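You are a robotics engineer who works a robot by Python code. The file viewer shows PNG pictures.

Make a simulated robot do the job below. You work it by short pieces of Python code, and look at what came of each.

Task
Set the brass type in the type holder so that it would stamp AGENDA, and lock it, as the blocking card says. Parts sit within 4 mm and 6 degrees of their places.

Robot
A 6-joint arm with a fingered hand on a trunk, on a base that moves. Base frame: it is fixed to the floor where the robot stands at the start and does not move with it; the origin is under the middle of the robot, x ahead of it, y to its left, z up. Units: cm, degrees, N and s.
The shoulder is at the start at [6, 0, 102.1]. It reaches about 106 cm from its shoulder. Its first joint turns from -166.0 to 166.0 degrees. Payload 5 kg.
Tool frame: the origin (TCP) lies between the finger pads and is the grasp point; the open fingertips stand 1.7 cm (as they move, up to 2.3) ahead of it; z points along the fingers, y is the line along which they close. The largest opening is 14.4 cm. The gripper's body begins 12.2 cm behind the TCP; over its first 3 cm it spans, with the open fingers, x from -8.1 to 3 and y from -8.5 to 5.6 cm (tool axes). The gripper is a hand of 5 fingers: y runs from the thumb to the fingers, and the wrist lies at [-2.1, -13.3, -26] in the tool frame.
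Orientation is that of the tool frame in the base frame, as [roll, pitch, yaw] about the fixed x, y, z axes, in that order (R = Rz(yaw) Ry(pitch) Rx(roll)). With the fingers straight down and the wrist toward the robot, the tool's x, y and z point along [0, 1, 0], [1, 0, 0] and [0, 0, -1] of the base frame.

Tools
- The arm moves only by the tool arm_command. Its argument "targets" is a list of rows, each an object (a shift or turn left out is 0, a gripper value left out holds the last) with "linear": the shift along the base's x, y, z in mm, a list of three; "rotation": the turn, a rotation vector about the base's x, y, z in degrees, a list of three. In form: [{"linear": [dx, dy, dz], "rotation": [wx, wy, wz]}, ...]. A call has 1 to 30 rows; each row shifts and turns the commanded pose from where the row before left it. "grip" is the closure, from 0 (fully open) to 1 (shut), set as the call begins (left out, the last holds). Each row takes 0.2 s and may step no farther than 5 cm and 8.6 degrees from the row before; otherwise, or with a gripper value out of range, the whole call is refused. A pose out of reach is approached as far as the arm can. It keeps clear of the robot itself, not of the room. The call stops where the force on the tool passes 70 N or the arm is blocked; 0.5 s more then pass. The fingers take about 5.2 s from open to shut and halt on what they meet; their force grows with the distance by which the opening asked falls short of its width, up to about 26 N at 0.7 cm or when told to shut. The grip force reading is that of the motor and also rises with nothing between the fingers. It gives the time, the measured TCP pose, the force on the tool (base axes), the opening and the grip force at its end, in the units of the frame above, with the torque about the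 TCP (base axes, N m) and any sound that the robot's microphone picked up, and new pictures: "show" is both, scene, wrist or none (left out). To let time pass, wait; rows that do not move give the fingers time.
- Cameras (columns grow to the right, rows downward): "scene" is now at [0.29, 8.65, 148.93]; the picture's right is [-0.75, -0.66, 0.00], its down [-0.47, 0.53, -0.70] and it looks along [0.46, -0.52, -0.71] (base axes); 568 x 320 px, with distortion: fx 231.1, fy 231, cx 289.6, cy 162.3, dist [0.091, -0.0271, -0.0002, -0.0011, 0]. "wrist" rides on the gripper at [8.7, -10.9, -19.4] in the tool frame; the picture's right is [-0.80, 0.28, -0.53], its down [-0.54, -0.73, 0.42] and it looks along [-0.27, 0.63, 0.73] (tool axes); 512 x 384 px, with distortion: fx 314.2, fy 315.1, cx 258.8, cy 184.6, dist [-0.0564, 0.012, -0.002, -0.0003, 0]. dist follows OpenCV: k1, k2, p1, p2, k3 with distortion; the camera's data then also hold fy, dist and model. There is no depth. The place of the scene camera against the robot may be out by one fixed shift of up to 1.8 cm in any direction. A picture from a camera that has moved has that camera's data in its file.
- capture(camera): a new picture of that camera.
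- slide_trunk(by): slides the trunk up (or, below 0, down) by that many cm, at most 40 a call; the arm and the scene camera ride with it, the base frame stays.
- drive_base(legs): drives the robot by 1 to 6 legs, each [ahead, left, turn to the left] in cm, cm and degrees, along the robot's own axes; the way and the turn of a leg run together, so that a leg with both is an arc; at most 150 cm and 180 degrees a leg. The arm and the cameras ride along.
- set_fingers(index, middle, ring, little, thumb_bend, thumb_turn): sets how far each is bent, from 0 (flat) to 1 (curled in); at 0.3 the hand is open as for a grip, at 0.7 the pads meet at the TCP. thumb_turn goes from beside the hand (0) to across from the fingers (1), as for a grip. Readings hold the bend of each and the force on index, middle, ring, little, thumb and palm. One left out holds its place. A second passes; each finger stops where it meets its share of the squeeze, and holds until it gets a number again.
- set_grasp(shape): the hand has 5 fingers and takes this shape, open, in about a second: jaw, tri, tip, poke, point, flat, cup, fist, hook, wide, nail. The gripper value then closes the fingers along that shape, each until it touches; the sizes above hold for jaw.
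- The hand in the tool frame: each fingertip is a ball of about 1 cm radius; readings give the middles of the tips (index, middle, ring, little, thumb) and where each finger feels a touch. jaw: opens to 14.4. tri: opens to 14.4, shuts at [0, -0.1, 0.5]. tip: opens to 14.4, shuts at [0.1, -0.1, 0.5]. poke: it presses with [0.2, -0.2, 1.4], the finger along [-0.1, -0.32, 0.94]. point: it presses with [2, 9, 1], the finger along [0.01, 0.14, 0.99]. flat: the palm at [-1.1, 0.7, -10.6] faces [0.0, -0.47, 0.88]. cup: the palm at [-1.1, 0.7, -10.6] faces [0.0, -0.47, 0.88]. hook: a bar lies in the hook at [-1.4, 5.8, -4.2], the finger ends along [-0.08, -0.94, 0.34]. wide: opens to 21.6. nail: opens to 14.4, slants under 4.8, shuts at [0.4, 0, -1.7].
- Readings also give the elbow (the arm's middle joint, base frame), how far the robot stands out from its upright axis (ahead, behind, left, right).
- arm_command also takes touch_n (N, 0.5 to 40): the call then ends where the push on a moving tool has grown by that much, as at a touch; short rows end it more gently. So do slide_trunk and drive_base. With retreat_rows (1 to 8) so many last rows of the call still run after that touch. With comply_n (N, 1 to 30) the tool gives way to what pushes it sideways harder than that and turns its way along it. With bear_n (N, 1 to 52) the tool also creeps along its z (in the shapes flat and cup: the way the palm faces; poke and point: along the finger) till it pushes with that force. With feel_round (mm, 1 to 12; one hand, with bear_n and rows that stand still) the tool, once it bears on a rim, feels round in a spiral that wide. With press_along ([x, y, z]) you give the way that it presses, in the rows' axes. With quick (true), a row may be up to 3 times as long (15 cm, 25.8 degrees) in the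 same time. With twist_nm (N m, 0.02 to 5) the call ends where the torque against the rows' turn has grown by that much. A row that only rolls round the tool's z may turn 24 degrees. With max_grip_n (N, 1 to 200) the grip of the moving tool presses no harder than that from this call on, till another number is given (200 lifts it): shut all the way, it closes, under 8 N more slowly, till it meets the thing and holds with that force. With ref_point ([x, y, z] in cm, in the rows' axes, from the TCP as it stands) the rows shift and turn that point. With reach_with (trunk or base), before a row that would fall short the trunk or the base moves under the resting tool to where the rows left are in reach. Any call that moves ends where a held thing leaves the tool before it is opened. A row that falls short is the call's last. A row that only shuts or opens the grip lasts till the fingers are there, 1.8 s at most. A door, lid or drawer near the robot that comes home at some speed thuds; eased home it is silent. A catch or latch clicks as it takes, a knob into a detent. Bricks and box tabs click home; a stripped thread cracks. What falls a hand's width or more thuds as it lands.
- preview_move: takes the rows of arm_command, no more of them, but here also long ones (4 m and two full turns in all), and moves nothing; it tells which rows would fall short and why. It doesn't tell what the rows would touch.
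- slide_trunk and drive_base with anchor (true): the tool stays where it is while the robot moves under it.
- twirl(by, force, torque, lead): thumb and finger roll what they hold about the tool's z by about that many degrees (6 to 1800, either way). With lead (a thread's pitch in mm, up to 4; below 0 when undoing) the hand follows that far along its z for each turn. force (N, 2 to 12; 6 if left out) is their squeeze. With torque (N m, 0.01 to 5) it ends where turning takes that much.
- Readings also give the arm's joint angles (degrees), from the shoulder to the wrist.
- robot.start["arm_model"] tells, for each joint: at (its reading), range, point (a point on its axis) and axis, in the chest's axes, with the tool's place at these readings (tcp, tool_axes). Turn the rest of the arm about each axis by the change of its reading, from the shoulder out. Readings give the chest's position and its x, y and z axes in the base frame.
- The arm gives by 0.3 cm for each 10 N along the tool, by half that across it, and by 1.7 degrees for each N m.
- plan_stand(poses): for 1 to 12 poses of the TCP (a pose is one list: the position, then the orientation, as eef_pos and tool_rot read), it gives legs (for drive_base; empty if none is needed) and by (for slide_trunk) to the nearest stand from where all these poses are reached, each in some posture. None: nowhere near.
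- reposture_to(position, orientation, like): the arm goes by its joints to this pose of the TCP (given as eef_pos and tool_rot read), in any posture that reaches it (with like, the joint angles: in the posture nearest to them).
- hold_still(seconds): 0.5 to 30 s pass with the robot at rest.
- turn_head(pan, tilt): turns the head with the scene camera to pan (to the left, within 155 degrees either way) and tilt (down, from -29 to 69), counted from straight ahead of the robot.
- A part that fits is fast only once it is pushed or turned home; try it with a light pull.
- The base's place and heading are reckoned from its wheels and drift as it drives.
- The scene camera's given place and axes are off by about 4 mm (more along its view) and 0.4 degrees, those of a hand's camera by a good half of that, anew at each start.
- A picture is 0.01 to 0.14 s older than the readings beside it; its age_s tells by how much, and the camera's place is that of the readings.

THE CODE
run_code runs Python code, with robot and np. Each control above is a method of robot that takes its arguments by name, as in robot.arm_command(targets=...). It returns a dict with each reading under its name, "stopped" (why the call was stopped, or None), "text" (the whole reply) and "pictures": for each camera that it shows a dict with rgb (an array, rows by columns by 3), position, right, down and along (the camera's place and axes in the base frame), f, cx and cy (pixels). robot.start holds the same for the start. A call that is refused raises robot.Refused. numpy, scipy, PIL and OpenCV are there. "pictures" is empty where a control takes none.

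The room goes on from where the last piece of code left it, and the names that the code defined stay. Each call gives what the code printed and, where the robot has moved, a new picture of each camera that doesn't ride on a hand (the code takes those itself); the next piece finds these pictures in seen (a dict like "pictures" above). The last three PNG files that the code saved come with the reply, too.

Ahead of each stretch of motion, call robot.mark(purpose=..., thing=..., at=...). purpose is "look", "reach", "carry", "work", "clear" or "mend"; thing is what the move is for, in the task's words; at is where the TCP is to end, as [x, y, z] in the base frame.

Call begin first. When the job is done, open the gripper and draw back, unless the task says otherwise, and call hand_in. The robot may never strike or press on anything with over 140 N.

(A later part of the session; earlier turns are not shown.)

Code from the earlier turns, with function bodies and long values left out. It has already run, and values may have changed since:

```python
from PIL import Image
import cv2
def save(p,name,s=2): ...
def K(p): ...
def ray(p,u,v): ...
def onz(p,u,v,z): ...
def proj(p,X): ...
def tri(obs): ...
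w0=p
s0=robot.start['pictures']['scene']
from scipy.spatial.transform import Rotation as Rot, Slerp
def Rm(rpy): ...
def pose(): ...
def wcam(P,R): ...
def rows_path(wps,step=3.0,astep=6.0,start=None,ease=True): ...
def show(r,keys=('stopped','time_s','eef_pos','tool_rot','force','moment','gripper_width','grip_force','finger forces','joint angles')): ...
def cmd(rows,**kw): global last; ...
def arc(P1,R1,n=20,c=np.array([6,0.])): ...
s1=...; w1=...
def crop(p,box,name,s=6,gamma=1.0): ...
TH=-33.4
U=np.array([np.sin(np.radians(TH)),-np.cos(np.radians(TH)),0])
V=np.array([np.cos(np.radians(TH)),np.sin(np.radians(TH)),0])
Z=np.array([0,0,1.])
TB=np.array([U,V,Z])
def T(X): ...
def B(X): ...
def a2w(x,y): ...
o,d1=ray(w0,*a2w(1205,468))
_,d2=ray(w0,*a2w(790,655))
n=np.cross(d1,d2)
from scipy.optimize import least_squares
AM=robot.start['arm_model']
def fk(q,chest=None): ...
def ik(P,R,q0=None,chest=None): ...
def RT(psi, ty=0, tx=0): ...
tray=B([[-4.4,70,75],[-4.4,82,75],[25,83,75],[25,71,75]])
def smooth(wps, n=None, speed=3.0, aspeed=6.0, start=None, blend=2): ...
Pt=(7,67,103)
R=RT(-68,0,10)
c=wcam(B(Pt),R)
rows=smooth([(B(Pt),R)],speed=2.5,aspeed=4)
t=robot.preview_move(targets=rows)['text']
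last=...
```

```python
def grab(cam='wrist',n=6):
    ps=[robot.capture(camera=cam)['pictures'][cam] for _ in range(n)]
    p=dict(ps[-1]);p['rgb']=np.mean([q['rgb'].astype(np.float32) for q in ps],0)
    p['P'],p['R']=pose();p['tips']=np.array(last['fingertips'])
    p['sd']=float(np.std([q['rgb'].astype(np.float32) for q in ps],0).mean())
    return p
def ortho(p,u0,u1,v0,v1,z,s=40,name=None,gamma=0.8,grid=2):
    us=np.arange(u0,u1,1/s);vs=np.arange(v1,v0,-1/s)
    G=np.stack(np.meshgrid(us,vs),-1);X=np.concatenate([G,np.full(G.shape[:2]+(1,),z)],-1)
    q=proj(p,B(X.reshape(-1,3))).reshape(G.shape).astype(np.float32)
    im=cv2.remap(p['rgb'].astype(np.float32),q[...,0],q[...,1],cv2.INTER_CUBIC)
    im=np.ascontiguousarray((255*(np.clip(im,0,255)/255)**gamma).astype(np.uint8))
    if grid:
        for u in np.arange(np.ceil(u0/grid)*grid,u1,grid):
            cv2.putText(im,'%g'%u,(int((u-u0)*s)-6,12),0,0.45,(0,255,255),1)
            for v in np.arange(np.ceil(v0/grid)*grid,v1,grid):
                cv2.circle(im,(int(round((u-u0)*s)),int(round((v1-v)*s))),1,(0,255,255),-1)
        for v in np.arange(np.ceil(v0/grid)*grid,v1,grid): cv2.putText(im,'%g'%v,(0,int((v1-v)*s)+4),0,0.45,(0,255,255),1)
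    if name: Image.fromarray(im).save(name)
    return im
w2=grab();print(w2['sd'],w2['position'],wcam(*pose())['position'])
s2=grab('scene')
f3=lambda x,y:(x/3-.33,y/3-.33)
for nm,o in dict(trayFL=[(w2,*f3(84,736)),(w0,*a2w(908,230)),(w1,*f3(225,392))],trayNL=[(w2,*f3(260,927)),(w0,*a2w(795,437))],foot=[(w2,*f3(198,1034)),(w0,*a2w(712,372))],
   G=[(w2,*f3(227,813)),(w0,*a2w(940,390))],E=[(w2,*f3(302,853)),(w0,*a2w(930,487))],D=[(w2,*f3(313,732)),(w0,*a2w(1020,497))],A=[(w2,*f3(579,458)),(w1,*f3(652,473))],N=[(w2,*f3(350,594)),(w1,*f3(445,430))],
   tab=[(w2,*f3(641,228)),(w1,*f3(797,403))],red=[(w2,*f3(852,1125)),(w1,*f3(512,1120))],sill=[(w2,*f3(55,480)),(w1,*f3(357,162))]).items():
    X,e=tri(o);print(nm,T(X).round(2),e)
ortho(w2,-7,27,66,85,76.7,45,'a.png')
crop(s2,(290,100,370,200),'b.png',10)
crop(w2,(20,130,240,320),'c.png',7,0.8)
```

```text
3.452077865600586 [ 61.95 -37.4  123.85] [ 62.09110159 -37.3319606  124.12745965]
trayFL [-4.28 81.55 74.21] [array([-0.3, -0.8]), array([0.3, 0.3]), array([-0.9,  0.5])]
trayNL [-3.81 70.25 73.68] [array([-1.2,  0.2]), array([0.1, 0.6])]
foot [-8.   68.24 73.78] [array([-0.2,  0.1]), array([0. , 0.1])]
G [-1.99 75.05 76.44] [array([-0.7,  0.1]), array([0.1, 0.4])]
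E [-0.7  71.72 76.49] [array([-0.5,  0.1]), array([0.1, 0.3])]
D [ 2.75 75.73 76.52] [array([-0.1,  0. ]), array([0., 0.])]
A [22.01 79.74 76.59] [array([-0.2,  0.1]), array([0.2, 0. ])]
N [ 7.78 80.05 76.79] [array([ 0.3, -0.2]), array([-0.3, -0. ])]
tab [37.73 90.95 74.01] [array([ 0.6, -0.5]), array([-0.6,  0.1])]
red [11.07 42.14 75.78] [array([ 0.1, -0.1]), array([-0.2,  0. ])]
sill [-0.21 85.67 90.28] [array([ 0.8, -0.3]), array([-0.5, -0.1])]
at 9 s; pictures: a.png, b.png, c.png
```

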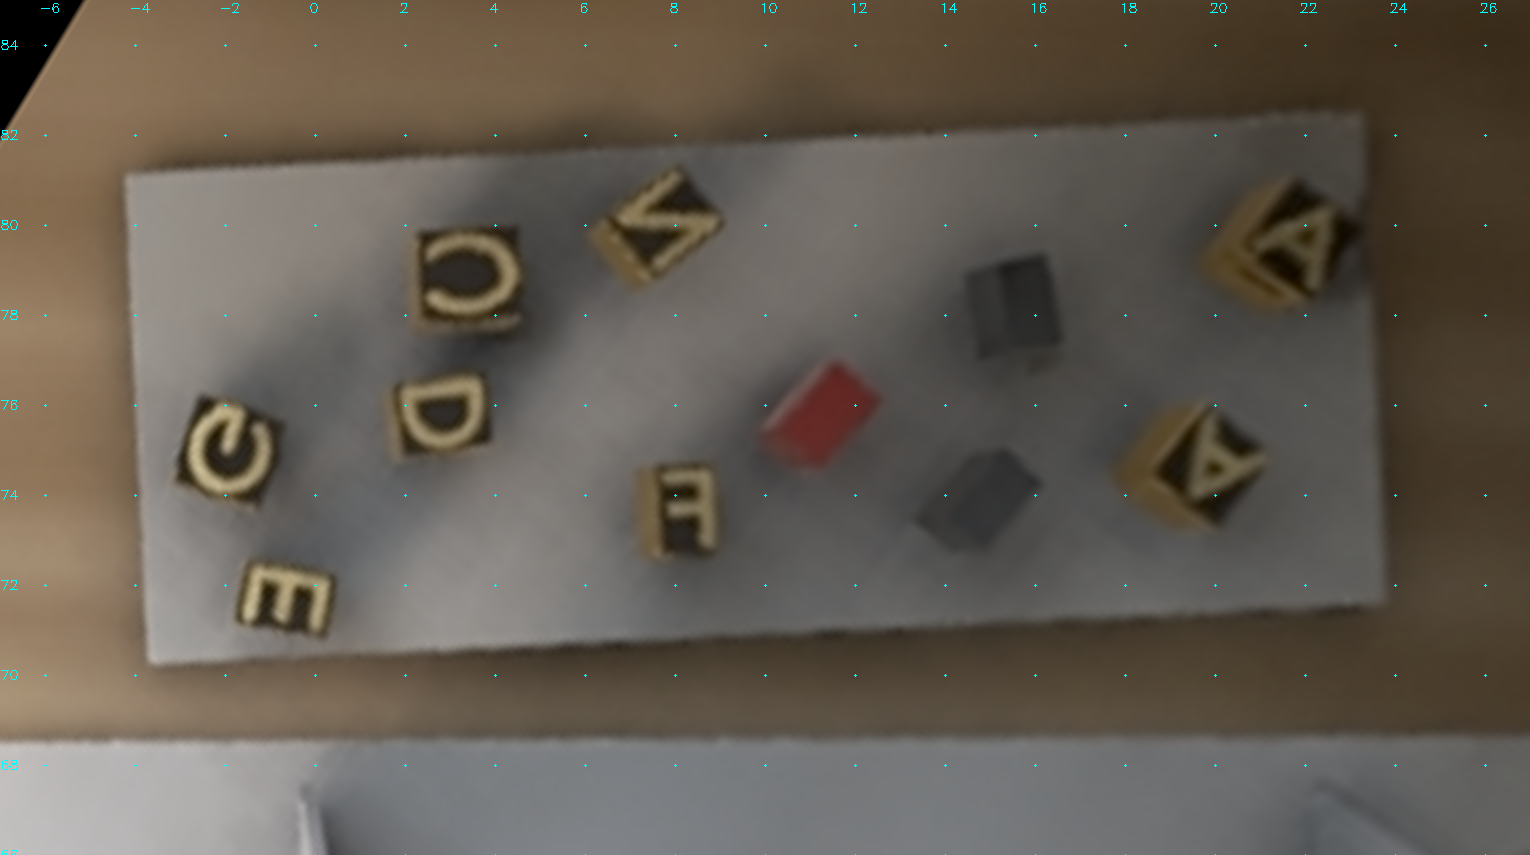

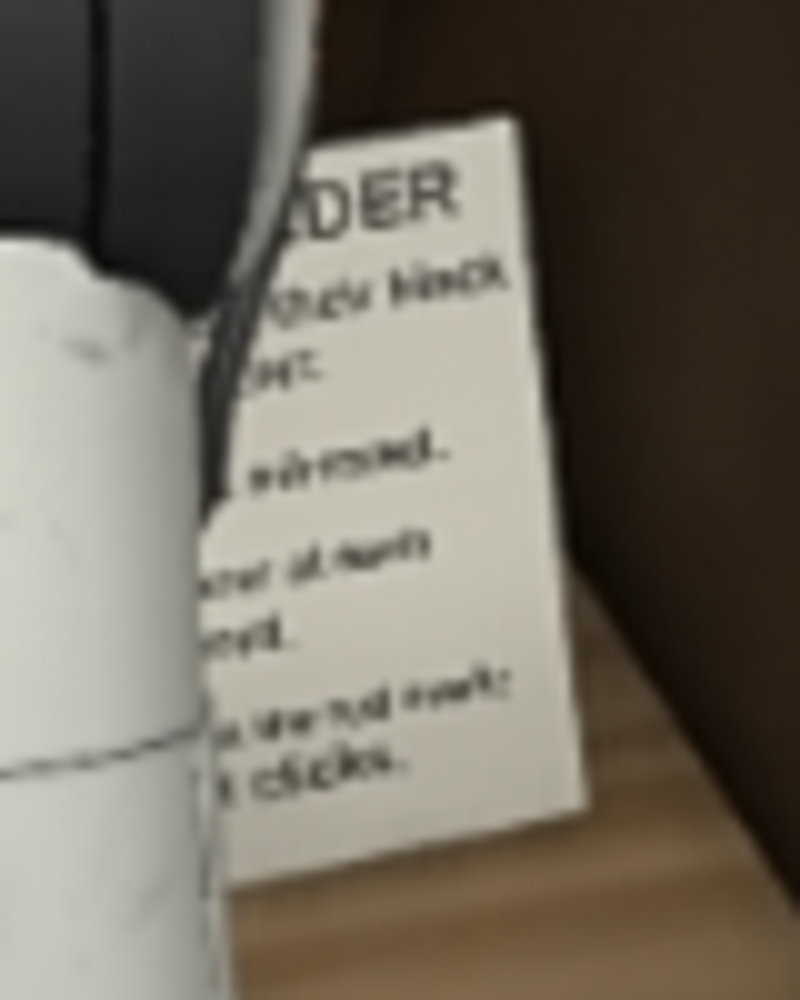

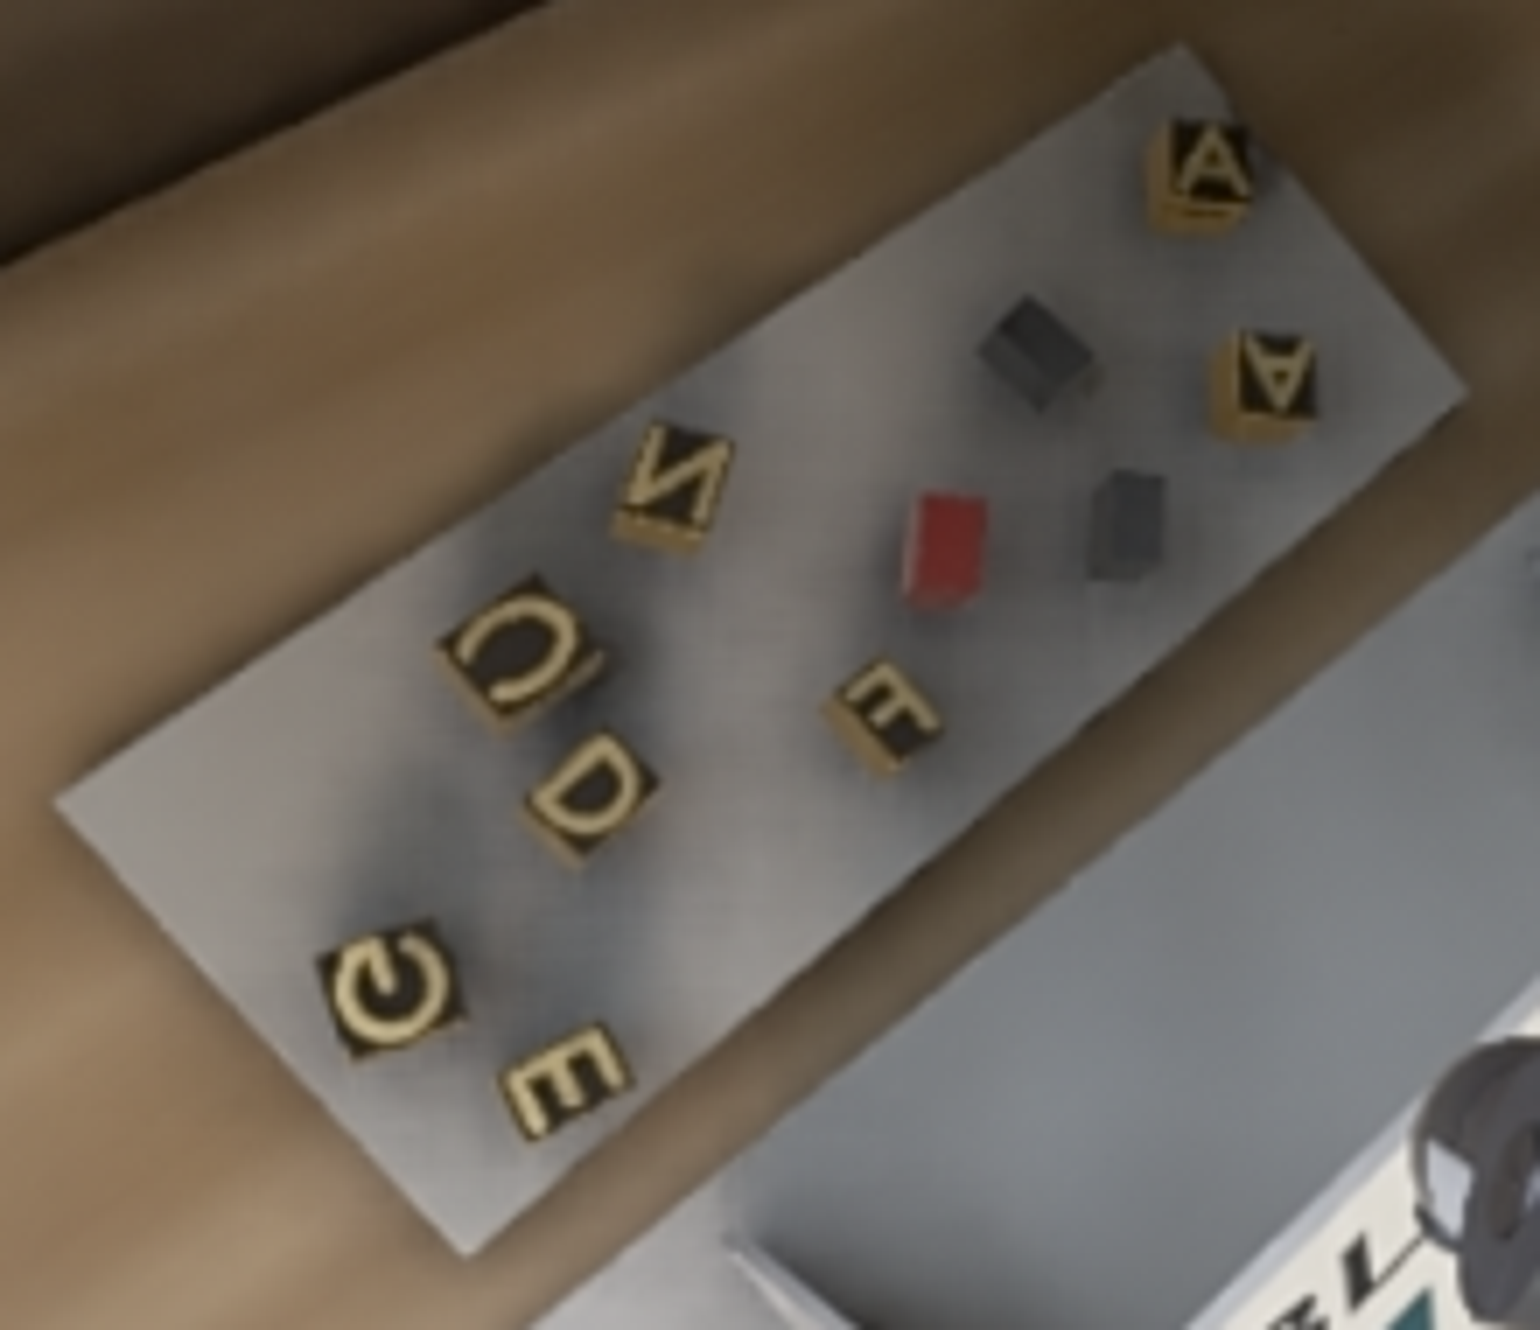

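```python
def linedist(o,d,a,b):
    e=(b-a)/np.linalg.norm(b-a);n=np.cross(d,e);n/=np.linalg.norm(n)
    t=np.linalg.lstsq(np.array([d,-e]).T,a-o,rcond=None)[0]
    return round(float((o-a)@n),1),round(float(t[1]),1)
q0=robot.start['joint angles'];_,_,pts=fk(q0)
print('forearm s0 (dist, from wrist)')
for xy in [(0,405),(0,722),(130,385),(130,712),(300,345),(300,690),(480,240),(480,685),(700,282),(700,668),(950,315),(950,662)]:
    print(xy,linedist(*ray(s0,*f3(*xy)),pts[5],pts[4]))
q1=[43.9,-16.4,0.0,117.2,-29.6,52.5,12.8];P1,R1,pts1=fk(q1)
a7=lambda x,y:(200+x/7-.5,y/7-.5)
print('wrist px',(proj(s1,pts1[5])-[200,0])*7,'cam px',(proj(s1,w1['position'])-[200,0])*7,'flange',(proj(s1,pts1[6])-[200,0])*7)
for xy in [(600,42),(370,220),(470,120),(410,385),(700,150),(380,300),(440,300),(540,70)]:
    o,d=ray(s1,*a7(*xy));print(xy,np.linalg.norm(np.cross(pts1[5]-o,d)).round(1))
for xy in [(180,430),(200,395),(250,395),(240,485),(200,470)]:
    o,d=ray(s1,*a7(*xy));print('cam',xy,np.linalg.norm(np.cross(w1['position']-o,d)).round(1))
b10=lambda x,y:(290+x/10-.5,100+y/10-.5)
print('card BR',T(onz(s2,*b10(590,806),74)).round(1))
def onv(p,x,y,v):
    o,d=ray(p,x,y);o=T(o);d=T(d);return o+d*(v-o[1])/d[1]
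def onu(p,x,y,u):
    o,d=ray(p,x,y);o=T(o);d=T(d);return o+d*(u-o[0])/d[0]
# card top edge: two planes
def plane(p,a,b):
    o,d1=ray(p,*a);_,d2=ray(p,*b);n=np.cross(d1,d2);n/=np.linalg.norm(n);return T(n),float(n@o)
n1,c1=plane(w1,f3(101,400),f3(780,508));n2,c2=plane(w2,f3(375,1150),f3(850,662))
for u in(-8,10,30): print('card top',np.linalg.solve(np.array([n1,n2,[1,0,0]]),[c1,c2,u]).round(1))
print('corner',T(tri([(w2,*f3(780,0)),(s2,338,38)])[0]),T(tri([(w1,*f3(1205,2)),(s2,338,38)])[0]))
n1,c1=plane(w1,f3(805,398),f3(1200,5));n2,c2=plane(w2,f3(645,220),f3(780,0))
print('corner',np.linalg.solve(np.array([n1,n2,[0,0,1]]),[c1,c2,85]).round(1))
print('sill top',onv(w1,*f3(372,42),85.7),onv(w1,*f3(357,162),85.7),onu(w1,*f3(372,42),-0.2),onu(w1,*f3(320,15),-3.2))
crop(s2,(200,0,360,140),'a.png',7);crop(w2,(245,335,315,384),'b.png',14,0.7);crop(w1,(40,345,210,384),'c.png',9,0.7)
```

```text
forearm s0 (dist, from wrist)
(0, 405) (-3.5, 16.8)
(0, 722) (3.1, 14.8)
(130, 385) (-3.5, 19.6)
(130, 712) (3.2, 17.9)
(300, 345) (-3.7, 23.3)
(300, 690) (3.3, 21.6)
(480, 240) (-4.9, 27.7)
(480, 685) (3.7, 25.5)
(700, 282) (-3.6, 31.2)
(700, 668) (3.9, 30.0)
(950, 315) (-2.2, 35.8)
(950, 662) (4.4, 34.8)
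wrist px [[573.92317085 320.45412403]] cam px [[261.03953662 486.03358938]] flange [[615.58659973 471.98679987]]
(600, 42) 5.8
(370, 220) 5.6
(470, 120) 5.0
(410, 385) 4.6
(700, 150) 4.8
(380, 300) 5.0
(440, 300) 3.5
(540, 70) 5.3
cam (180, 430) 2.8
cam (200, 395) 3.0
cam (250, 395) 2.6
cam (240, 485) 0.7
cam (200, 470) 1.9
card BR [33. 50. 74.]
card top [-8.  65.2 97.2]
card top [10.  65.6 96.9]
card top [30.  65.9 96.7]
corner [ 30.62010539  85.28030075 110.06083624] [ 39.93284986  93.10923984 114.42206685]
corner [38.6 91.6 85. ]
sill top [-0.87334865 85.7        97.14541012] [-0.13646824 85.7        90.24977081] [-0.2        91.80584686 92.53136326] [-3.2        83.05213608 99.49809153]
at 9 s; pictures: a.png, b.png, c.png
```

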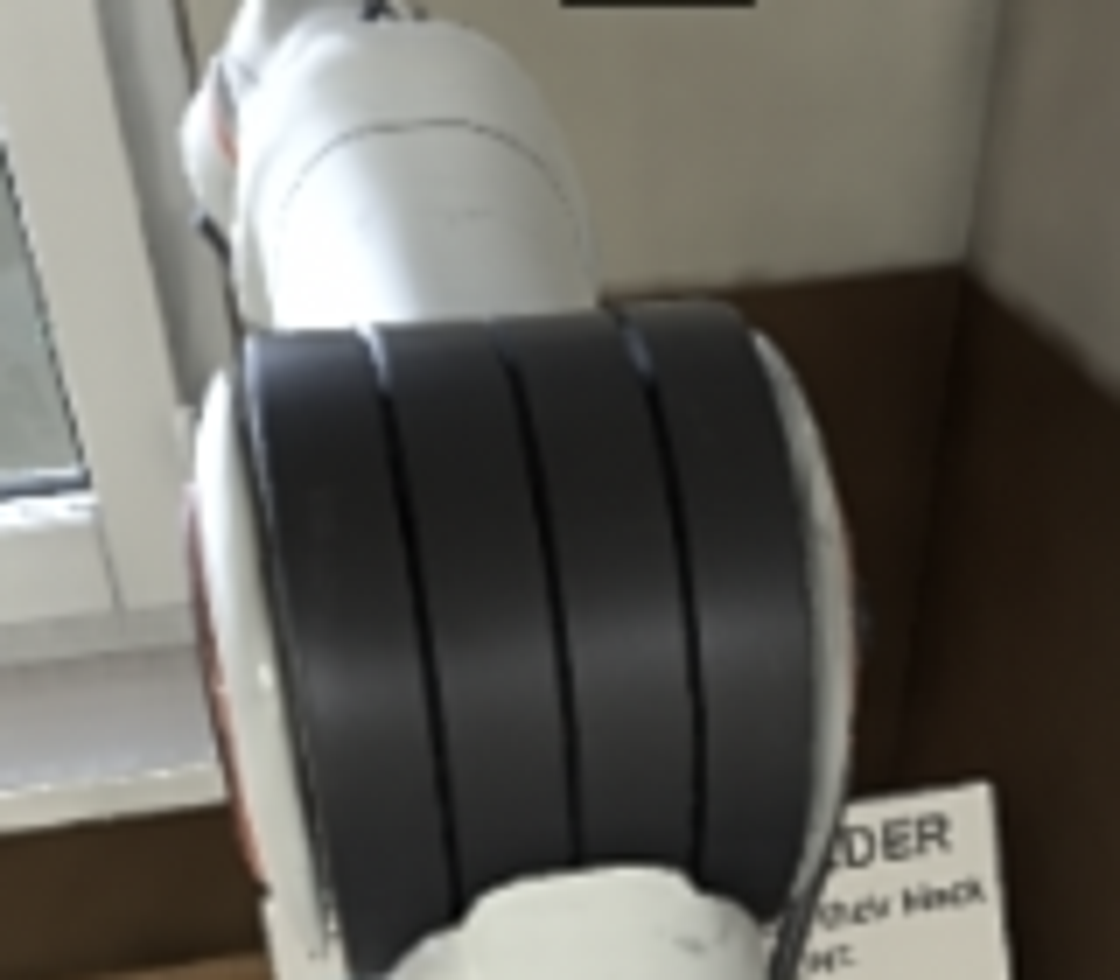

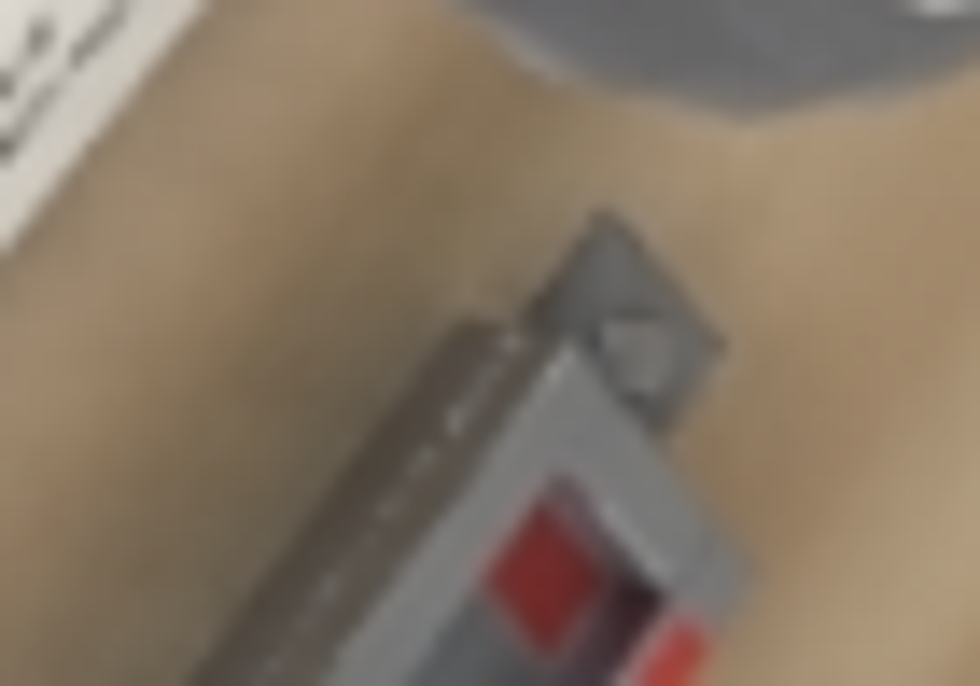

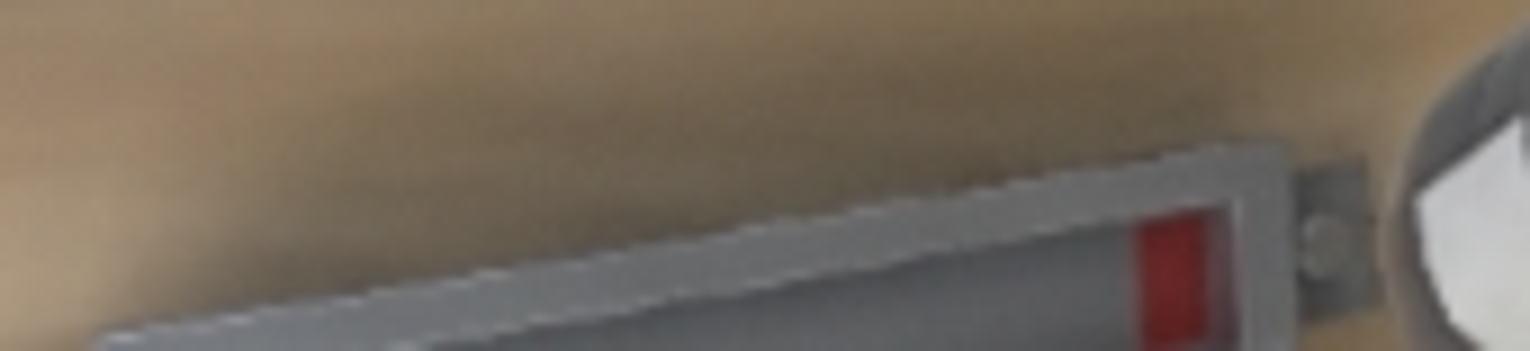

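```python
b14=lambda x,y:(245+x/14-.5,335+y/14-.5);c9=lambda x,y:(40+x/9-.5,345+y/9-.5)
for nm,o in dict(topFR=[(w2,*b14(570,335)),(w1,*c9(1290,135))],inFR=[(w2,*b14(562,468)),(w1,*c9(1232,200))],tabFR=[(w2,*b14(605,205)),(w1,*c9(1368,160))],).items():
    X,e=tri(o);print(nm,T(X).round(2),e)
for z in (76.5,77.2): print('holder FL',T(onz(w1,*c9(95,342),z)).round(1),T(onz(w1,*c9(1290,135),z)).round(1),'NR',T(onz(w2,*b14(755,590),z)).round(1))
X=T(onz(w2,*f3(715,628),74.2));print('strut',X,onu(w2,*f3(770,625),X[0]),onu(w2,*f3(895,622),X[0]),T(onz(w2,*f3(375,922),74.2)))
SP=[((-2.1,-13.3,-26),5.3,'wrist')]+[((-2.1,-13.3+.6*s,-26+.8*s),r,'flange') for s,r in((3,4.2),(6,4),(9,3.8))]
SP+=[((x,-4+8.5*t,-15.5+5*t),2.6,'palm') for x in(-5.7,-2.5,.8) for t in(0,.33,.66,1)]
SP+=[((.5,-5.5,-12),3,'thumb'),((0,-6,-7),2.3,'thumb'),((0,-4.5,-3),1.5,'thumb'),((1,6.5,-6),1.4,'idx'),((.3,5,-2.5),1.3,'idx'),((0,2.6,.6),1.1,'tip'),((0,-2.6,.4),1.1,'tip'),((0,0,1.5),1.6,'load')]
SP+=[((x,y,z),1.5,'curl') for x in(-1.2,-3.5,-6) for y,z in((3.5,-5),(0,-6.5))]
SP+=[((9.1,-11.6,-20.2),2.7,'cam'),((6,-10.7,-20.5),1.8,'cam'),((3,-9.8,-20.8),1.8,'cam')]
SPc=np.array([s[0] for s in SP]);SPr=np.array([s[1] for s in SP]);SPn=[s[2] for s in SP]
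def boxd(X,lo,hi):
    d=np.maximum(np.array(lo)-X,X-np.array(hi));return np.linalg.norm(np.maximum(d,0),axis=1)+np.minimum(d.max(1),0)
ca=np.array([0,49.4,74.]);cb=np.array([0,65.6,97.]);cL=np.linalg.norm(cb-ca);ce=(cb-ca)/cL;cn=np.array([0,-ce[2],ce[1]])
def segd(X,a,b):
    a=np.array(a,float);e=np.array(b,float)-a;t=np.clip((X-a)@e/(e@e),0,1);return np.linalg.norm(X-a-t[:,None]*e,axis=1)
OFF=np.zeros(3)
def obst(X):
    Y=np.stack([X[:,0],(X-ca)@ce,(X-ca)@cn],1)
    return {'card':boxd(Y,[-8.2,0,-.3],[33,cL,.2]),'strut':np.minimum(segd(X,[0,67.7,74],[0,61,90]),segd(X,[23.8,67.7,74],[23.8,61,90])),
      'sill':boxd(X,[-200,84.8,88],[0.2,95,93]),'wall':91.5-X[:,1],'rwall':38.5-X[:,0],'other':boxd(X,[-34,35,74],[-14,52,82])}
def clear(P,R,pts=None):
    C=np.array(P)+R.apply(SPc);r=SPr;n=SPn
    if pts is not None:
        F=np.array([pts[5]+(pts[4]-pts[5])*t for t in np.linspace(.1,1.3,13)]);C=np.r_[C,F];r=np.r_[r,[4.]*13];n=n+['fore']*13
    best=(99,)
    for k,d in obst(T(C)).items():
        i=np.argmin(d-r)
        if d[i]-r[i]<best[0]: best=(round(float(d[i]-r[i]),1),k,n[i])
    return best
PC={'S1':(15.85,78.3,10),'S2':(15,74,-48),'W':(11.4,75.8,-45),'A1':(21.9,79.6,-38),'A2':(19.8,74.7,140),'D':(2.85,75.8,96),'N':(7.85,80,135),'E':(-.65,71.7,82),'G':(-1.95,74.95,-109)}
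wrap=lambda a:(a+180)%360-180
for k,(u,v,az) in PC.items():
    for psi in(az,wrap(az+180)):
        out=[]
        for ty in range(-40,41,10):
            R=RT(psi,ty);P=B([u,v,76.0])-R.apply([0,0,.5]);c=clear(P,R);out.append('%d:%.1f %s/%s'%(ty,c[0],c[1][:2],c[2][:3]))
        print(k,psi,' | '.join(out))
print(T(RT(0,10).apply([-2.1,-13.3,-26])))
```

```text
topFR [13.   43.63 75.79] [array([ 0.3, -0.3]), array([-0.5,  0. ])]
inFR [11.88 42.84 76.01] [array([ 0.4, -0.3]), array([-0.6,  0. ])]
tabFR [15.2  42.87 73.43] [array([ 0.5, -0.4]), array([-0.7,  0.1])]
holder FL [-4.  43.6 76.5] [12.8 43.7 76.5] NR [12.5 40.2 76.5]
holder FL [-4.  43.6 77.2] [12.6 43.7 77.2] NR [12.3 40.7 77.2]
strut [23.66967238 67.31103885 74.2       ] [23.66967238 66.00674937 79.50076506] [23.66967238 63.4928632  88.7976417 ] [-1.34454707e-02  6.70486111e+01  7.42000000e+01]
S1 10 -40:-4.2 ca/fla | -30:-3.4 ca/fla | -20:-2.0 ca/fla | -10:-2.5 ca/cam | 0:-2.8 ca/cam | 10:-1.7 ca/cam | 20:-1.8 ca/wri | 30:-3.1 ca/wri | 40:-3.3 rw/wri
S1 -170 -40:-7.9 wa/wri | -30:-7.2 wa/wri | -20:-6.4 wa/wri | -10:-5.6 wa/wri | 0:-4.8 wa/wri | 10:-4.0 wa/wri | 20:-3.3 wa/wri | 30:-2.6 wa/wri | 40:-4.4 si/fla
S2 -48 -40:1.3 si/cam | -30:2.3 si/cam | -20:1.3 ca/wri | -10:-0.9 ca/fla | 0:-3.2 ca/fla | 10:-3.5 ca/fla | 20:-3.4 ca/fla | 30:-2.7 ca/fla | 40:-2.4 ca/fla
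S2 132 -40:-2.0 rw/wri | -30:-0.0 rw/cam | -20:1.7 rw/cam | -10:3.8 rw/cam | 0:1.7 wa/wri | 10:-1.7 wa/wri | 20:-4.9 wa/wri | 30:-7.9 wa/wri | 40:-10.6 wa/wri
W -45 -40:0.8 si/cam | -30:1.6 si/cam | -20:2.0 ca/wri | -10:0.4 ca/fla | 0:-2.2 ca/fla | 10:-3.6 ca/fla | 20:-3.2 ca/fla | 30:-3.9 ca/fla | 40:-4.0 ca/fla
W 135 -40:1.5 rw/wri | -30:3.3 rw/cam | -20:5.1 rw/cam | -10:2.8 wa/wri | 0:-0.5 wa/wri | 10:-3.7 wa/wri | 20:-6.8 wa/wri | 30:-9.7 wa/wri | 40:-12.2 wa/wri
A1 -38 -40:0.0 si/cam | -30:0.4 si/cam | -20:2.5 si/cam | -10:2.1 ca/wri | 0:0.5 ca/fla | 10:-1.6 ca/fla | 20:-3.1 ca/fla | 30:-3.6 ca/fla | 40:-3.6 ca/fla
A1 142 -40:-9.2 rw/cam | -30:-7.6 rw/cam | -20:-5.6 rw/cam | -10:-3.1 rw/cam | 0:-5.2 wa/wri | 10:-8.0 wa/wri | 20:-10.7 wa/wri | 30:-13.2 wa/wri | 40:-15.4 wa/wri
A2 140 -40:-7.0 rw/cam | -30:-5.4 rw/cam | -20:-3.4 rw/cam | -10:-1.1 rw/cam | 0:-0.0 wa/wri | 10:-3.0 wa/wri | 20:-5.8 wa/wri | 30:-8.4 wa/wri | 40:-10.7 wa/wri
A2 -40 -40:3.3 ca/wri | -30:1.5 ca/wri | -20:0.5 ca/wri | -10:-1.3 ca/fla | 0:-3.2 ca/fla | 10:-3.1 ca/fla | 20:-4.0 ca/fla | 30:-3.5 ca/fla | 40:-3.5 ca/fla
D 96 -40:-3.4 ca/fla | -30:-2.7 ca/fla | -20:-2.2 ca/cam | -10:-2.6 ca/cam | 0:-0.6 ca/cam | 10:-1.1 si/pal | 20:-2.0 wa/wri | 30:-6.0 wa/wri | 40:-9.5 wa/wri
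D -84 -40:-6.0 wa/cam | -30:-4.1 si/cam | -20:-3.4 si/cam | -10:-0.9 si/cam | 0:1.2 si/cam | 10:-0.9 ca/fla | 20:-3.7 ca/fla | 30:-3.3 ca/fla | 40:-3.5 ca/fla
N 135 -40:5.0 rw/wri | -30:4.9 wa/wri | -20:1.8 wa/wri | -10:-1.4 wa/wri | 0:-4.7 wa/wri | 10:-7.9 wa/wri | 20:-11.0 wa/wri | 30:-13.9 wa/wri | 40:-16.4 wa/wri
N -45 -40:-2.3 si/pal | -30:-2.6 si/cam | -20:-0.8 si/cam | -10:1.8 si/cam | 0:1.2 ca/wri | 10:-1.2 ca/fla | 20:-3.1 ca/fla | 30:-3.6 ca/fla | 40:-3.8 ca/fla
E 82 -40:-2.1 ca/fla | -30:-3.6 ca/fla | -20:-3.6 ca/fla | -10:-1.0 ca/fla | 0:-0.9 ca/cam | 10:-1.6 ca/cam | 20:0.6 ca/cam | 30:0.8 si/pal | 40:-2.1 wa/wri
E -98 -40:-4.6 wa/cam | -30:-4.1 si/cam | -20:-3.4 si/cam | -10:-0.9 si/cam | 0:0.6 st/cur | 10:-1.0 st/pal | 20:-2.2 ca/fla | 30:-2.3 st/pal | 40:-2.2 ca/pal
G -109 -40:-9.1 wa/cam | -30:-7.2 wa/cam | -20:-4.7 wa/cam | -10:-1.8 wa/cam | 0:1.0 si/cam | 10:0.8 st/pal | 20:-1.1 st/pal | 30:-1.4 st/pal | 40:-1.5 st/pal
G 71 -40:-4.0 ca/fla | -30:-2.9 ca/fla | -20:-3.2 ca/fla | -10:-1.9 ca/cam | 0:-1.7 ca/cam | 10:-1.6 ca/cam | 20:-0.6 si/pal | 30:-0.0 si/pal | 40:-2.0 wa/wri
[  6.5829489  -13.3         25.24034041]
at 9 s; pictures: none, as the robot has not moved
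```

```python
picks={'S1':(-80,-10),'S2':(-48,-27),'W':(-45,-22),'A1':(-38,-15),'A2':(-40,-35),'D':(-84,0),'N':(-45,-5),'E':(-98,0),'G':(-109,5)}
places={'S1':(-2.5,-90),'A1':(-1,0),'D':(.9,-180),'N':(2.6,-180),'E':(4.2,-180),'G':(6,0),'A2':(8,-180),'S2':(9.5,0),'W':(11,0)}
def ikchain(P,psi,ty,chest):
    q=np.array([30,10,0,100,-50,80,50.])
    for s in np.linspace(-70,psi,4): q,e=ik(P,RT(s,ty),q,chest)
    return q,e
for du,dz in[(0,15),(-10,15),(-16,10)]:
    ch=np.array([0,0,102.])+du*U+dz*Z;print('--',du,dz)
    for k in places:
        q,e=ikchain(B([*PC[k][:2],76.3]),*picks[k],ch);q2,e2=ikchain(B([places[k][0],41.8,77.5]),places[k][1],picks[k][1],ch)
        print(k,q.round().astype(int),round(e,1),'|',q2.round().astype(int),round(e2,1))
for xy in[(241,297),(232,297),(336,270)]: print('leg',onz(s2,*xy,0).round(1),T(onz(s2,*xy,0)).round(1))
for z in(15,30):print([onz(s2,*xy,z).round(1) for xy in[(238,319),(263,290),(337,268),(378,319)]])
crop(s2,(170,200,410,320),'a.png',6,0.7)
```

```text
-- 0 15
S1 [ 38  82   0  37 -65  80  69] 0.0 | [ 16  40   0 124 -60  57 129] 0.0
A1 [ 45  70   0  61 -67  38  57] 0.0 | [  27   33    0  151 -170   51  145] 0.0
D [ 27  68   0  63 -64  68  99] 0.0 | [ 36  46   0 107 -22  75 158] 0.0
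N [ 35  65   0  70 -68  39  78] 0.0 | [ 40  47   0 106 -21  76 150] 0.0
E [ 24  68   0  64 -61  78 107] 0.0 | [ 39  47   0 107 -25  75 156] 0.0
G [ 23  76   0  49 -62  89 110] 0.0 | [  64   34    0  146 -228   43  177] 0.0
A2 [ 37  73   0  59 -82  62  51] 0.0 | [ 59  56   0  93 -20  95 108] 0.0
S2 [ 35  70   0  62 -75  63  60] 0.0 | [  40   37    0  150 -174   59  127] 0.0
W [ 33  68   0  65 -73  57  64] 0.0 | [  49   35    0  149 -184   54  133] 0.0
-- -10 15
S1 [ 45  88   0  24 -64  80  58] 0.0 | [ 30  39   0 127 -72  52 130] 0.0
A1 [ 53 117   0 -27 -46  71   1] 0.0 | [  51   33    0  149 -192   49  143] 0.0
D [ 36  68   0  64 -65  62  96] 0.0 | [ 47  48   0 104 -30  76 152] 0.0
N [ 43  66   0  67 -65  34  71] 0.0 | [ 51  48   0 102 -29  78 144] 0.0
E [ 33  66   0  67 -63  72 105] 0.0 | [ 50  48   0 103 -33  77 149] 0.0
G [ 31  73   0  54 -62  82 109] 0.0 | [ 79  36   0 136 -51 -38  29] 0.0
A2 [ 45  76   0  54 -81  57  47] 0.0 | [ 68  61   0  81 -31 104 100] 0.0
S2 [ 43  72   0  59 -76  57  55] 0.0 | [  62   37    0  145 -192   55  125] 0.0
W [ 42  69   0  63 -74  51  60] 0.0 | [  68   36    0  143 -201   48  134] 0.0
-- -16 10
S1 [ 50  91   0  12 -64  85  47] 0.2 | [ 38  30   0 129 -74  53 120] 0.0
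A1 [ 57 109   0 -21 -43  70  -4] 0.0 | [  63   22    0  149 -203   36  150] 0.0
D [ 41  63   0  66 -64  62  90] 0.0 | [ 53  43   0 103 -36  83 145] 0.0
N [ 48  63   0  65 -57  34  58] 0.0 | [ 57  44   0 100 -36  86 136] 0.0
E [ 38  61   0  70 -63  72 100] 0.0 | [ 56  44   0 100 -39  84 142] 0.0
G [ 36  67   0  57 -63  81 104] 0.0 | [  85   30    0  132 -274   36  211] 0.0
A2 [ 50  72   0  52 -78  55  39] 0.0 | [ 72  60   0  75 -40 115  91] 0.0
S2 [ 48 118   0 -35 -68  92  -1] 0.0 | [  72   27    0  144 -200   42  131] 0.0
W [ 47  65   0  62 -70  50  52] 0.0 | [  77   27    0  140 -212   35  144] 0.0
leg [47. -3.  0.] [-23.4  40.9   0. ]
leg [50.8  0.3  0. ] [-28.2  42.3   0. ]
leg [ 14.7 -50.6   0. ] [34.1 40.1  0. ]
[array([36.3,  4.9, 15. ]), array([ 36.2, -11.3,  15. ]), array([ 13.4, -45.9,  15. ]), array([-13.4, -39.5,  15. ])]
[array([32.3,  5.3, 30. ]), array([32.2, -9.1, 30. ]), array([ 12. , -39.8,  30. ]), array([-11.9, -34.2,  30. ])]
at 9 s; pictures: a.png
```

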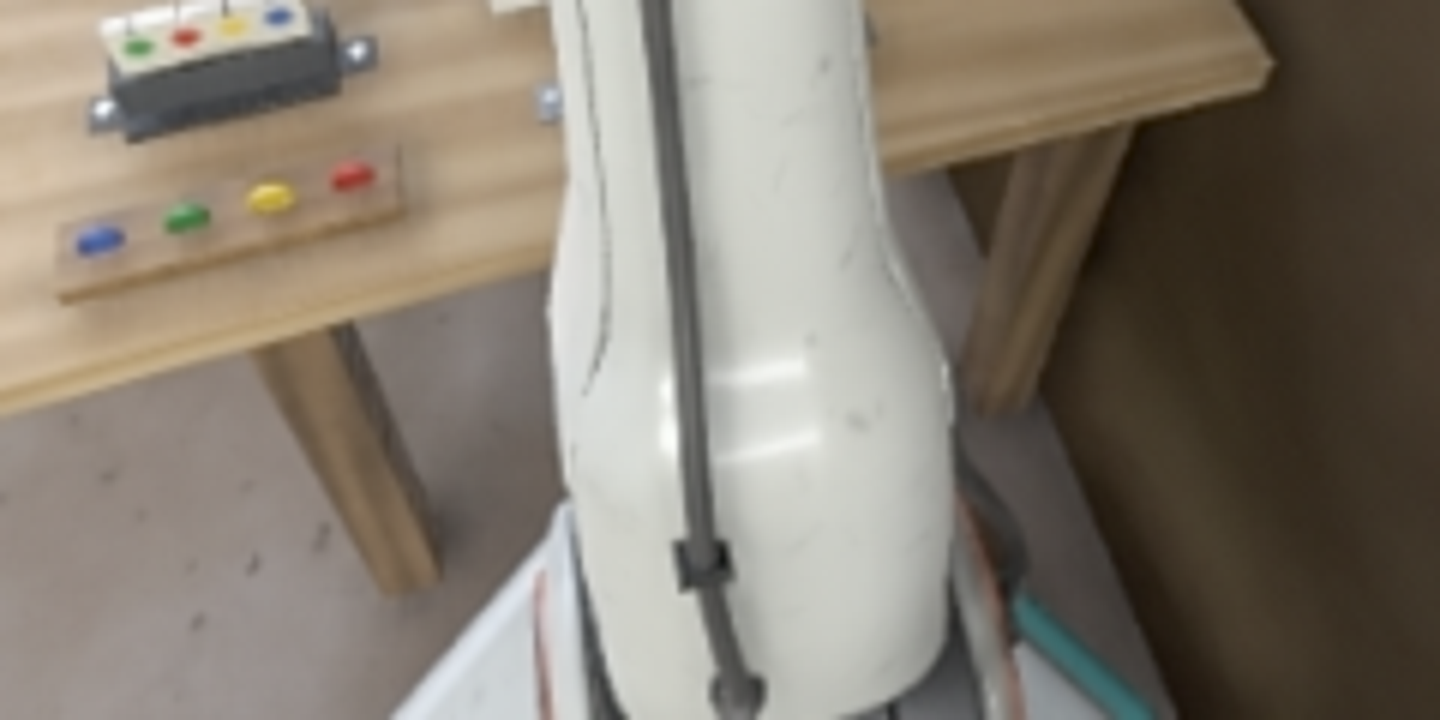

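```python
picks['S1']=(-80,-3)
for du,dv,dz in[(0,0,0),(0,0,-12),(0,-4,0),(0,-4,-8),(3,-3,12),(-10,-2,-6)]:
    ch=np.array([0,0,102.])+du*U+dv*V+dz*Z;print('--',du,dv,dz)
    for k in ('S1','A1','G','S2','W','D'):
        q,e=ikchain(B([*PC[k][:2],76.3]),*picks[k],ch);q2,e2=ikchain(B([places[k][0],41.8,77.5]),places[k][1],picks[k][1],ch)
        Pq=B([places[k][0]-du,41.8-dv,77.5-dz])
        t=robot.preview_move(targets=rows_path([(Pq+[0,0,10]+10*V,RT((places[k][1]-68)/2,picks[k][1])),(Pq,RT(places[k][1],picks[k][1]))],8,20))['text'].split('\n')[0]
        print(k,q.round().astype(int),round(e,1),'|',q2.round().astype(int),round(e2,1),t[:130])
```

```text
-- 0 0 0
S1 [ 38  58   0  59 -62  74  73] 0.0 | [ 14  13   0 133 -60  68 119] 0.0 every row is in reach
A1 [ 45  54   0  67 -58  46  42] 0.0 | [  27   -5    0  157 -124   21  111] 0.0 would fall short: row 5 (row 5: joint 3 at its end (1 is at the shoulder); short by 5.7 cm and 13.0 degrees; no clear posture reac
G [ 23  60   0  56 -65  99 101] 0.0 | [  64    0    0  151 -269   25  234] 0.0 would fall short: row 4, 5 (row 4: joint 3 at its end (1 is at the shoulder); short by 1.9 cm and 5.0 degrees; the last pose is in
S2 [ 35  54   0  69 -72  69  48] 0.0 | [  40   -1    0  157 -143   28  108] 0.0 would fall short: row 5 (row 5: joint 3 at its end (1 is at the shoulder); short by 5.3 cm and 12.0 degrees; no clear posture reac
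W [ 33  52   0  71 -69  64  51] 0.0 | [  49   -2    0  156 -159   20  124] 0.0 would fall short: row 5 (row 5: joint 3 at its end (1 is at the shoulder); short by 5.4 cm and 12.0 degrees; no clear posture reac
D [ 27  53   0  69 -63  77  88] 0.0 | [ 36  28   0 111 -30  94 150] 0.0 every row is in reach
-- 0 0 -12
S1 [ 38  51   0  55 -63  85  61] 0.0 | [ 14  -1   0 129 -61  87 100] 0.0 every row is in reach
A1 [ 45  46   0  63 -53  56  27] 0.0 | [ 27 -27   0 151 -49  28  28] 0.0 would fall short: row 5 (row 5: joint 3 at its end (1 is at the shoulder); short by 2.4 cm and 6.0 degrees; the last pose is in re
G [ 23  53   0  51 -71 112  88] 0.0 | [ 64 -20   0 146  37  35 -74] 0.0 every row is in reach
S2 [ 35  45   0  67 -71  78  35] 0.0 | [ 40 -25   0 153 -66  23  30] 0.0 would fall short: row 5 (row 5: joint 3 at its end (1 is at the shoulder); short by 2.7 cm and 6.0 degrees; no clear posture reach
W [ 33  44   0  68 -67  73  38] 0.0 | [ 49 -24   0 151 -37  16   3] 0.0 would fall short: row 5 (row 5: joint 3 at its end (1 is at the shoulder); short by 2.3 cm and 5.0 degrees; no clear posture reach
D [ 27  45   0  65 -65  89  76] 0.0 | [ 36  16   0 107 -39 115 140] 0.0 every row is in reach
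-- 0 -4 0
S1 [ 38  68   0  40 -63  82  65] 0.0 | [ 16  18   0 126 -60  69 116] 0.0 every row is in reach
A1 [ 44 105   0 -28 -55  90  -4] 0.0 | [  28    1    0  151 -123   20  109] 0.0 would fall short: row 5 (row 5: joint 3 at its end (1 is at the shoulder); short by 2.2 cm and 5.0 degrees; the last pose is in re
G [ 24  71   0  35 -69 109  90] 0.0 | [  60    5    0  145 -268   23  237] 0.0 would fall short: row 4, 5 (row 4: the arm can't take that pose from this posture; short by 1.7 cm and 4.0 degrees; another postur
S2 [ 35 108   0 -31 -79 111  -4] 0.0 | [  39    4    0  150 -139   27  106] 0.0 would fall short: row 5 (row 5: joint 3 at its end (1 is at the shoulder); short by 2.0 cm and 5.0 degrees; the last pose is in re
W [ 33  60   0  57 -67  68  44] 0.0 | [  47    3    0  149 -153   19  120] 0.0 would fall short: row 5 (row 5: joint 3 at its end (1 is at the shoulder); short by 1.7 cm and 4.0 degrees; the last pose is in re
D [ 28  60   0  54 -64  83  81] 0.0 | [ 35  32   0 102 -31  99 148] 0.0 every row is in reach
-- 0 -4 -8
S1 [ 38  63   0  37 -64  89  57] 0.0 | [ 16   8   0 124 -60  80 104] 0.0 every row is in reach
A1 [ 44  57   0  50 -53  58  25] 0.0 | [ 28 -13   0 148 -67  20  51] 0.0 would fall short: row 4 (row 4: joint 3 at its end (1 is at the shoulder); short by 0.7 cm and 1.0 degrees; the last pose is in re
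G [ 24  67   0  32 -74 118  81] 0.0 | [ 60  -8   0 143  52  26 -82] 0.0 every row is in reach
S2 [ 35 101   0 -30 -83 117 -12] 0.0 | [ 39 -11   0 149 -94  20  62] 0.0 would fall short: row 5 (row 5: joint 3 at its end (1 is at the shoulder); short by 1.0 cm and 2.0 degrees; the last pose is in re
W [ 33 102   0 -32 -78 115  -9] 0.0 | [ 47 -11   0 147 -80  10  50] 0.0 would fall short: row 5 (row 5: joint 3 at its end (1 is at the shoulder); short by 0.4 cm and 1.0 degrees; the last pose is in re
D [ 28  55   0  52 -65  90  74] 0.0 | [ 35  25   0 101 -37 111 142] 0.0 every row is in reach
-- 3 -3 12
S1 [ 36  76   0  42 -63  74  76] 0.0 | [ 12  35   0 124 -61  58 135] 0.0 every row is in reach
A1 [ 42  71   0  54 -62  45  49] 0.0 | [  22   27    0  148 -157   41  141] 0.0 would fall short: row 7 (row 7: joint 3 at its end (1 is at the shoulder); short by 0.9 cm and 2.0 degrees; the last pose is in re
G [ 21  82   0  31 -66 103  99] 0.0 | [  55   28    0  146 -223   37  185] 0.0 would fall short: row 5, 6 (row 5: joint 4, 6 at its end (1 is at the shoulder); short by 2.8 cm and 7.0 degrees; another posture 
S2 [ 32 117   0 -30 -76 103   8] 0.0 | [  33   30    0  148 -161   50  125] 0.0 would fall short: row 6 (row 6: joint 3 at its end (1 is at the shoulder); short by 0.8 cm and 2.0 degrees; the last pose is in re
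W [ 31  70   0  56 -70  63  56] 0.0 | [  41   29    0  148 -172   46  133] 0.0 would fall short: row 6 (row 6: joint 3, 4 at its end (1 is at the shoulder); short by 1.2 cm and 3.0 degrees; the last pose is in
D [ 25  71   0  53 -63  76  92] 0.0 | [ 32  45   0 102 -23  82 157] 0.0 every row is in reach
-- -10 -2 -6
S1 [ 46  63   0  42 -61  80  56] 0.0 | [ 29   5   0 132 -63  68 104] 0.0 every row is in reach
A1 [ 52  59   0  48 -48  52  19] 0.0 | [ 50 -12   0 151 -42   3  19] 0.0 would fall short: row 5 (row 5: joint 3 at its end (1 is at the shoulder); short by 2.5 cm and 6.0 degrees; the last pose is in re
G [ 31  58   0  51 -67 101  90] 0.0 | [  76    1    0  137 -108  -36   95] 0.0 every row is in reach
S2 [ 43 105   0 -35 -77 110 -14] 0.0 | [  60   -6    0  148 -157    8  116] 0.0 would fall short: row 5 (row 5: joint 3 at its end (1 is at the shoulder); short by 0.8 cm and 2.0 degrees; the last pose is in re
W [ 41  52   0  62 -65  64  37] 0.0 | [ 66  -5   0 145 -58  -6  22] 0.0 would fall short: row 5 (row 5: the arm can't take that pose from this posture; short by 2.1 cm and 5.0 degrees; another posture o
D [ 36  51   0  62 -63  79  76] 0.0 | [ 46  26   0 103 -41 106 136] 0.0 every row is in reach
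at 9 s; pictures: scene
```

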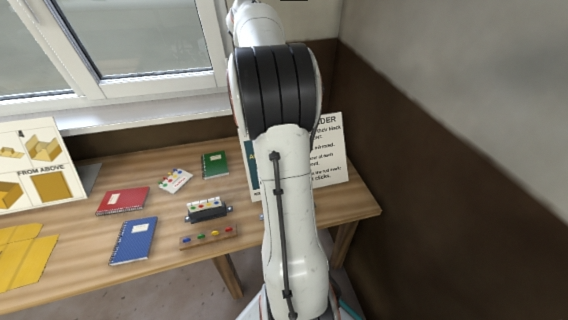

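```python
def Rc(p):
    M=np.array([p['right'],p['down'],p['along']]).T;return Rot.from_matrix(M)
rd=[(np.array([44.79,25.83,107.08]),Rm([-180,0,90.1])),(np.array([39.04,-34.96,107.24]),Rm([-179.7,-0.1,27.2])),pose()]
for p,(P,R) in zip((w0,w1,w2),rd):
    print(R.inv().apply(p['position']-P).round(2),(R.inv()*Rc(p)).as_euler('xyz',degrees=True).round(2))
CR=Rot.concatenate([R.inv()*Rc(p) for p,(P,R) in zip((w0,w1,w2),rd)]).mean();CT=np.array([8.7,-10.9,-19.4])
def cpose(p):
    R=Rc(p)*CR.inv();return p['position']-R.apply(CT),R
cp=[cpose(p) for p in(w0,w1,w2)]
for P,R in cp:print(P.round(2),R.as_euler('xyz',degrees=True).round(2))
print('cmd1',np.array([39,-35,107])-rd[0][0],cp[1][0]-cp[0][0],rd[1][0]-rd[0][0])
print('cmd2',B((7,67,103))-rd[1][0],cp[2][0]-cp[1][0],rd[2][0]-rd[1][0])
for q,ch in((q0,robot.start['chest position']),(q1,None),(last['joint angles'],None)):
    P,R,_=fk(q,ch);print('fk',P.round(2),R.as_euler('xyz',degrees=True).round(2))
print(last['text'])
for dz in(-18,-21,-25,-30):
  for ty in(-12,-20):
    Pq=B([-1,41.8,77.5-dz])
    t=robot.preview_move(targets=rows_path([(Pq+[0,0,5]+10*V,RT(-34,ty)),(Pq,RT(0,ty))],8,20))['text'].split('\n')[0];print(dz,ty,ik(Pq,RT(0,ty),[27,-27,0,151,-49,28,28])[0].round(),t[:140])
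```

```text
[  8.83 -10.97 -19.57] [ 30.02  32.27 160.46]
[  8.67 -11.02 -19.41] [ 30.09  32.29 160.44]
[  8.71 -10.83 -19.31] [ 30.13  32.21 160.36]
[ 44.69  25.94 107.25] [-1.7996e+02  3.0000e-02  9.0030e+01]
[ 38.95 -34.87 107.26] [-1.7972e+02 -7.0000e-02  2.7180e+01]
[ 51.91 -42.88 102.87] [-1.7002e+02  1.3000e-01 -1.1520e+01]
cmd1 [ -5.79 -60.83  -0.08] [-5.74109742e+00 -6.08100365e+01  9.21719639e-03] [ -5.75 -60.79   0.16]
cmd2 [13.04144166 -7.76614463 -4.24      ] [12.95646992 -8.00407222 -4.38061297] [12.84 -7.84 -4.26]
fk [ 44.79  25.8  107.2 ] [-1.800e+02 -1.200e-01  9.005e+01]
fk [ 39.13 -35.   107.07] [-1.7964e+02 -1.3000e-01  2.7210e+01]
fk [ 52.   -42.88 103.05] [-1.7004e+02  6.0000e-02 -1.1490e+01]
time_s: 9.1
eef_pos: [51.88, -42.8, 102.98]
tool_rot: [-170.0, 0.2, -11.6]
force: [-0.2, -0.3, -1.2]
moment: [0.05, -0.02, 0.03]
gripper_width: 4.21
grip_force: 0.0
shape: tip
bend: [0.58, 0.93, 0.95, 0.96, 0.59, 1.0]
finger forces: [0.1, 0.0, 0.1, 0.0, 0.0, 0.0]
fingertips: [[0.0, 3.16, 0.63], [-1.11, -0.48, -6.63], [-3.44, -0.98, -7.92], [-5.24, -1.17, -8.85], [0.04, -3.21, 0.43]]
joint angles: [36.6, 19.8, 0.0, 79.7, -50.0, 83.3, 47.6]
elbow: [18.54, -9.37, 133.81]
joints allow a turn about the tool's z of: [50.0, -160.0]
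trunk travel left (down, up): [-43.0, 16.0]
robot x, y, heading: [-0.04, 0.09, -0.0]
stands out: [64.2, 31.9, 31.9, 50.7]
chest position: [0.09, -0.03, 102.0]
chest axes: [[1.0, 0.0, -0.0008], [0.0, 1.0, 0.0007], [0.0008, -0.0007, 1.0]]
head pan, tilt: [-48.4, 45.6]
-18 -12 [ 31. -33.   0. 146. -31.  37.   4.] would fall short: row 5 (row 5: the arm would meet the robot's body; short by 1.4 cm and 4.0 degrees; the last pose is in reach with the tru
-18 -20 [ 22. -32.   0. 146. -51.  43.  20.] every row is in reach
-21 -12 [ 31. -35.   0. 143. -30.  42.  -0.] would fall short: row 5 (row 5: the arm would meet the robot's body; short by 1.4 cm and 4.0 degrees; the last pose is in reach with the tru
-21 -20 [ 22. -33.   0. 143. -49.  48.  14.] every row is in reach
-25 -12 [ 31. -36.   0. 138. -30.  49.  -5.] would fall short: row 5 (row 5: the arm would meet the robot's body; short by 1.4 cm and 4.0 degrees; the last pose is in reach with the tru
-25 -20 [ 22. -35.   0. 138. -47.  54.   7.] every row is in reach
-30 -12 [ 31. -36.   0. 131. -30.  57. -11.] would fall short: row 5 (row 5: the arm would meet the robot's body; short by 1.4 cm and 4.0 degrees; the last pose is in reach with the tru
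-30 -20 [ 22. -36.   0. 132. -46.  61.  -0.] would fall short: row 5 (row 5: the arm would meet the robot's body; short by 0.6 cm and 2.0 degrees; the last pose is in reach with the tru
at 9 s; pictures: scene
```

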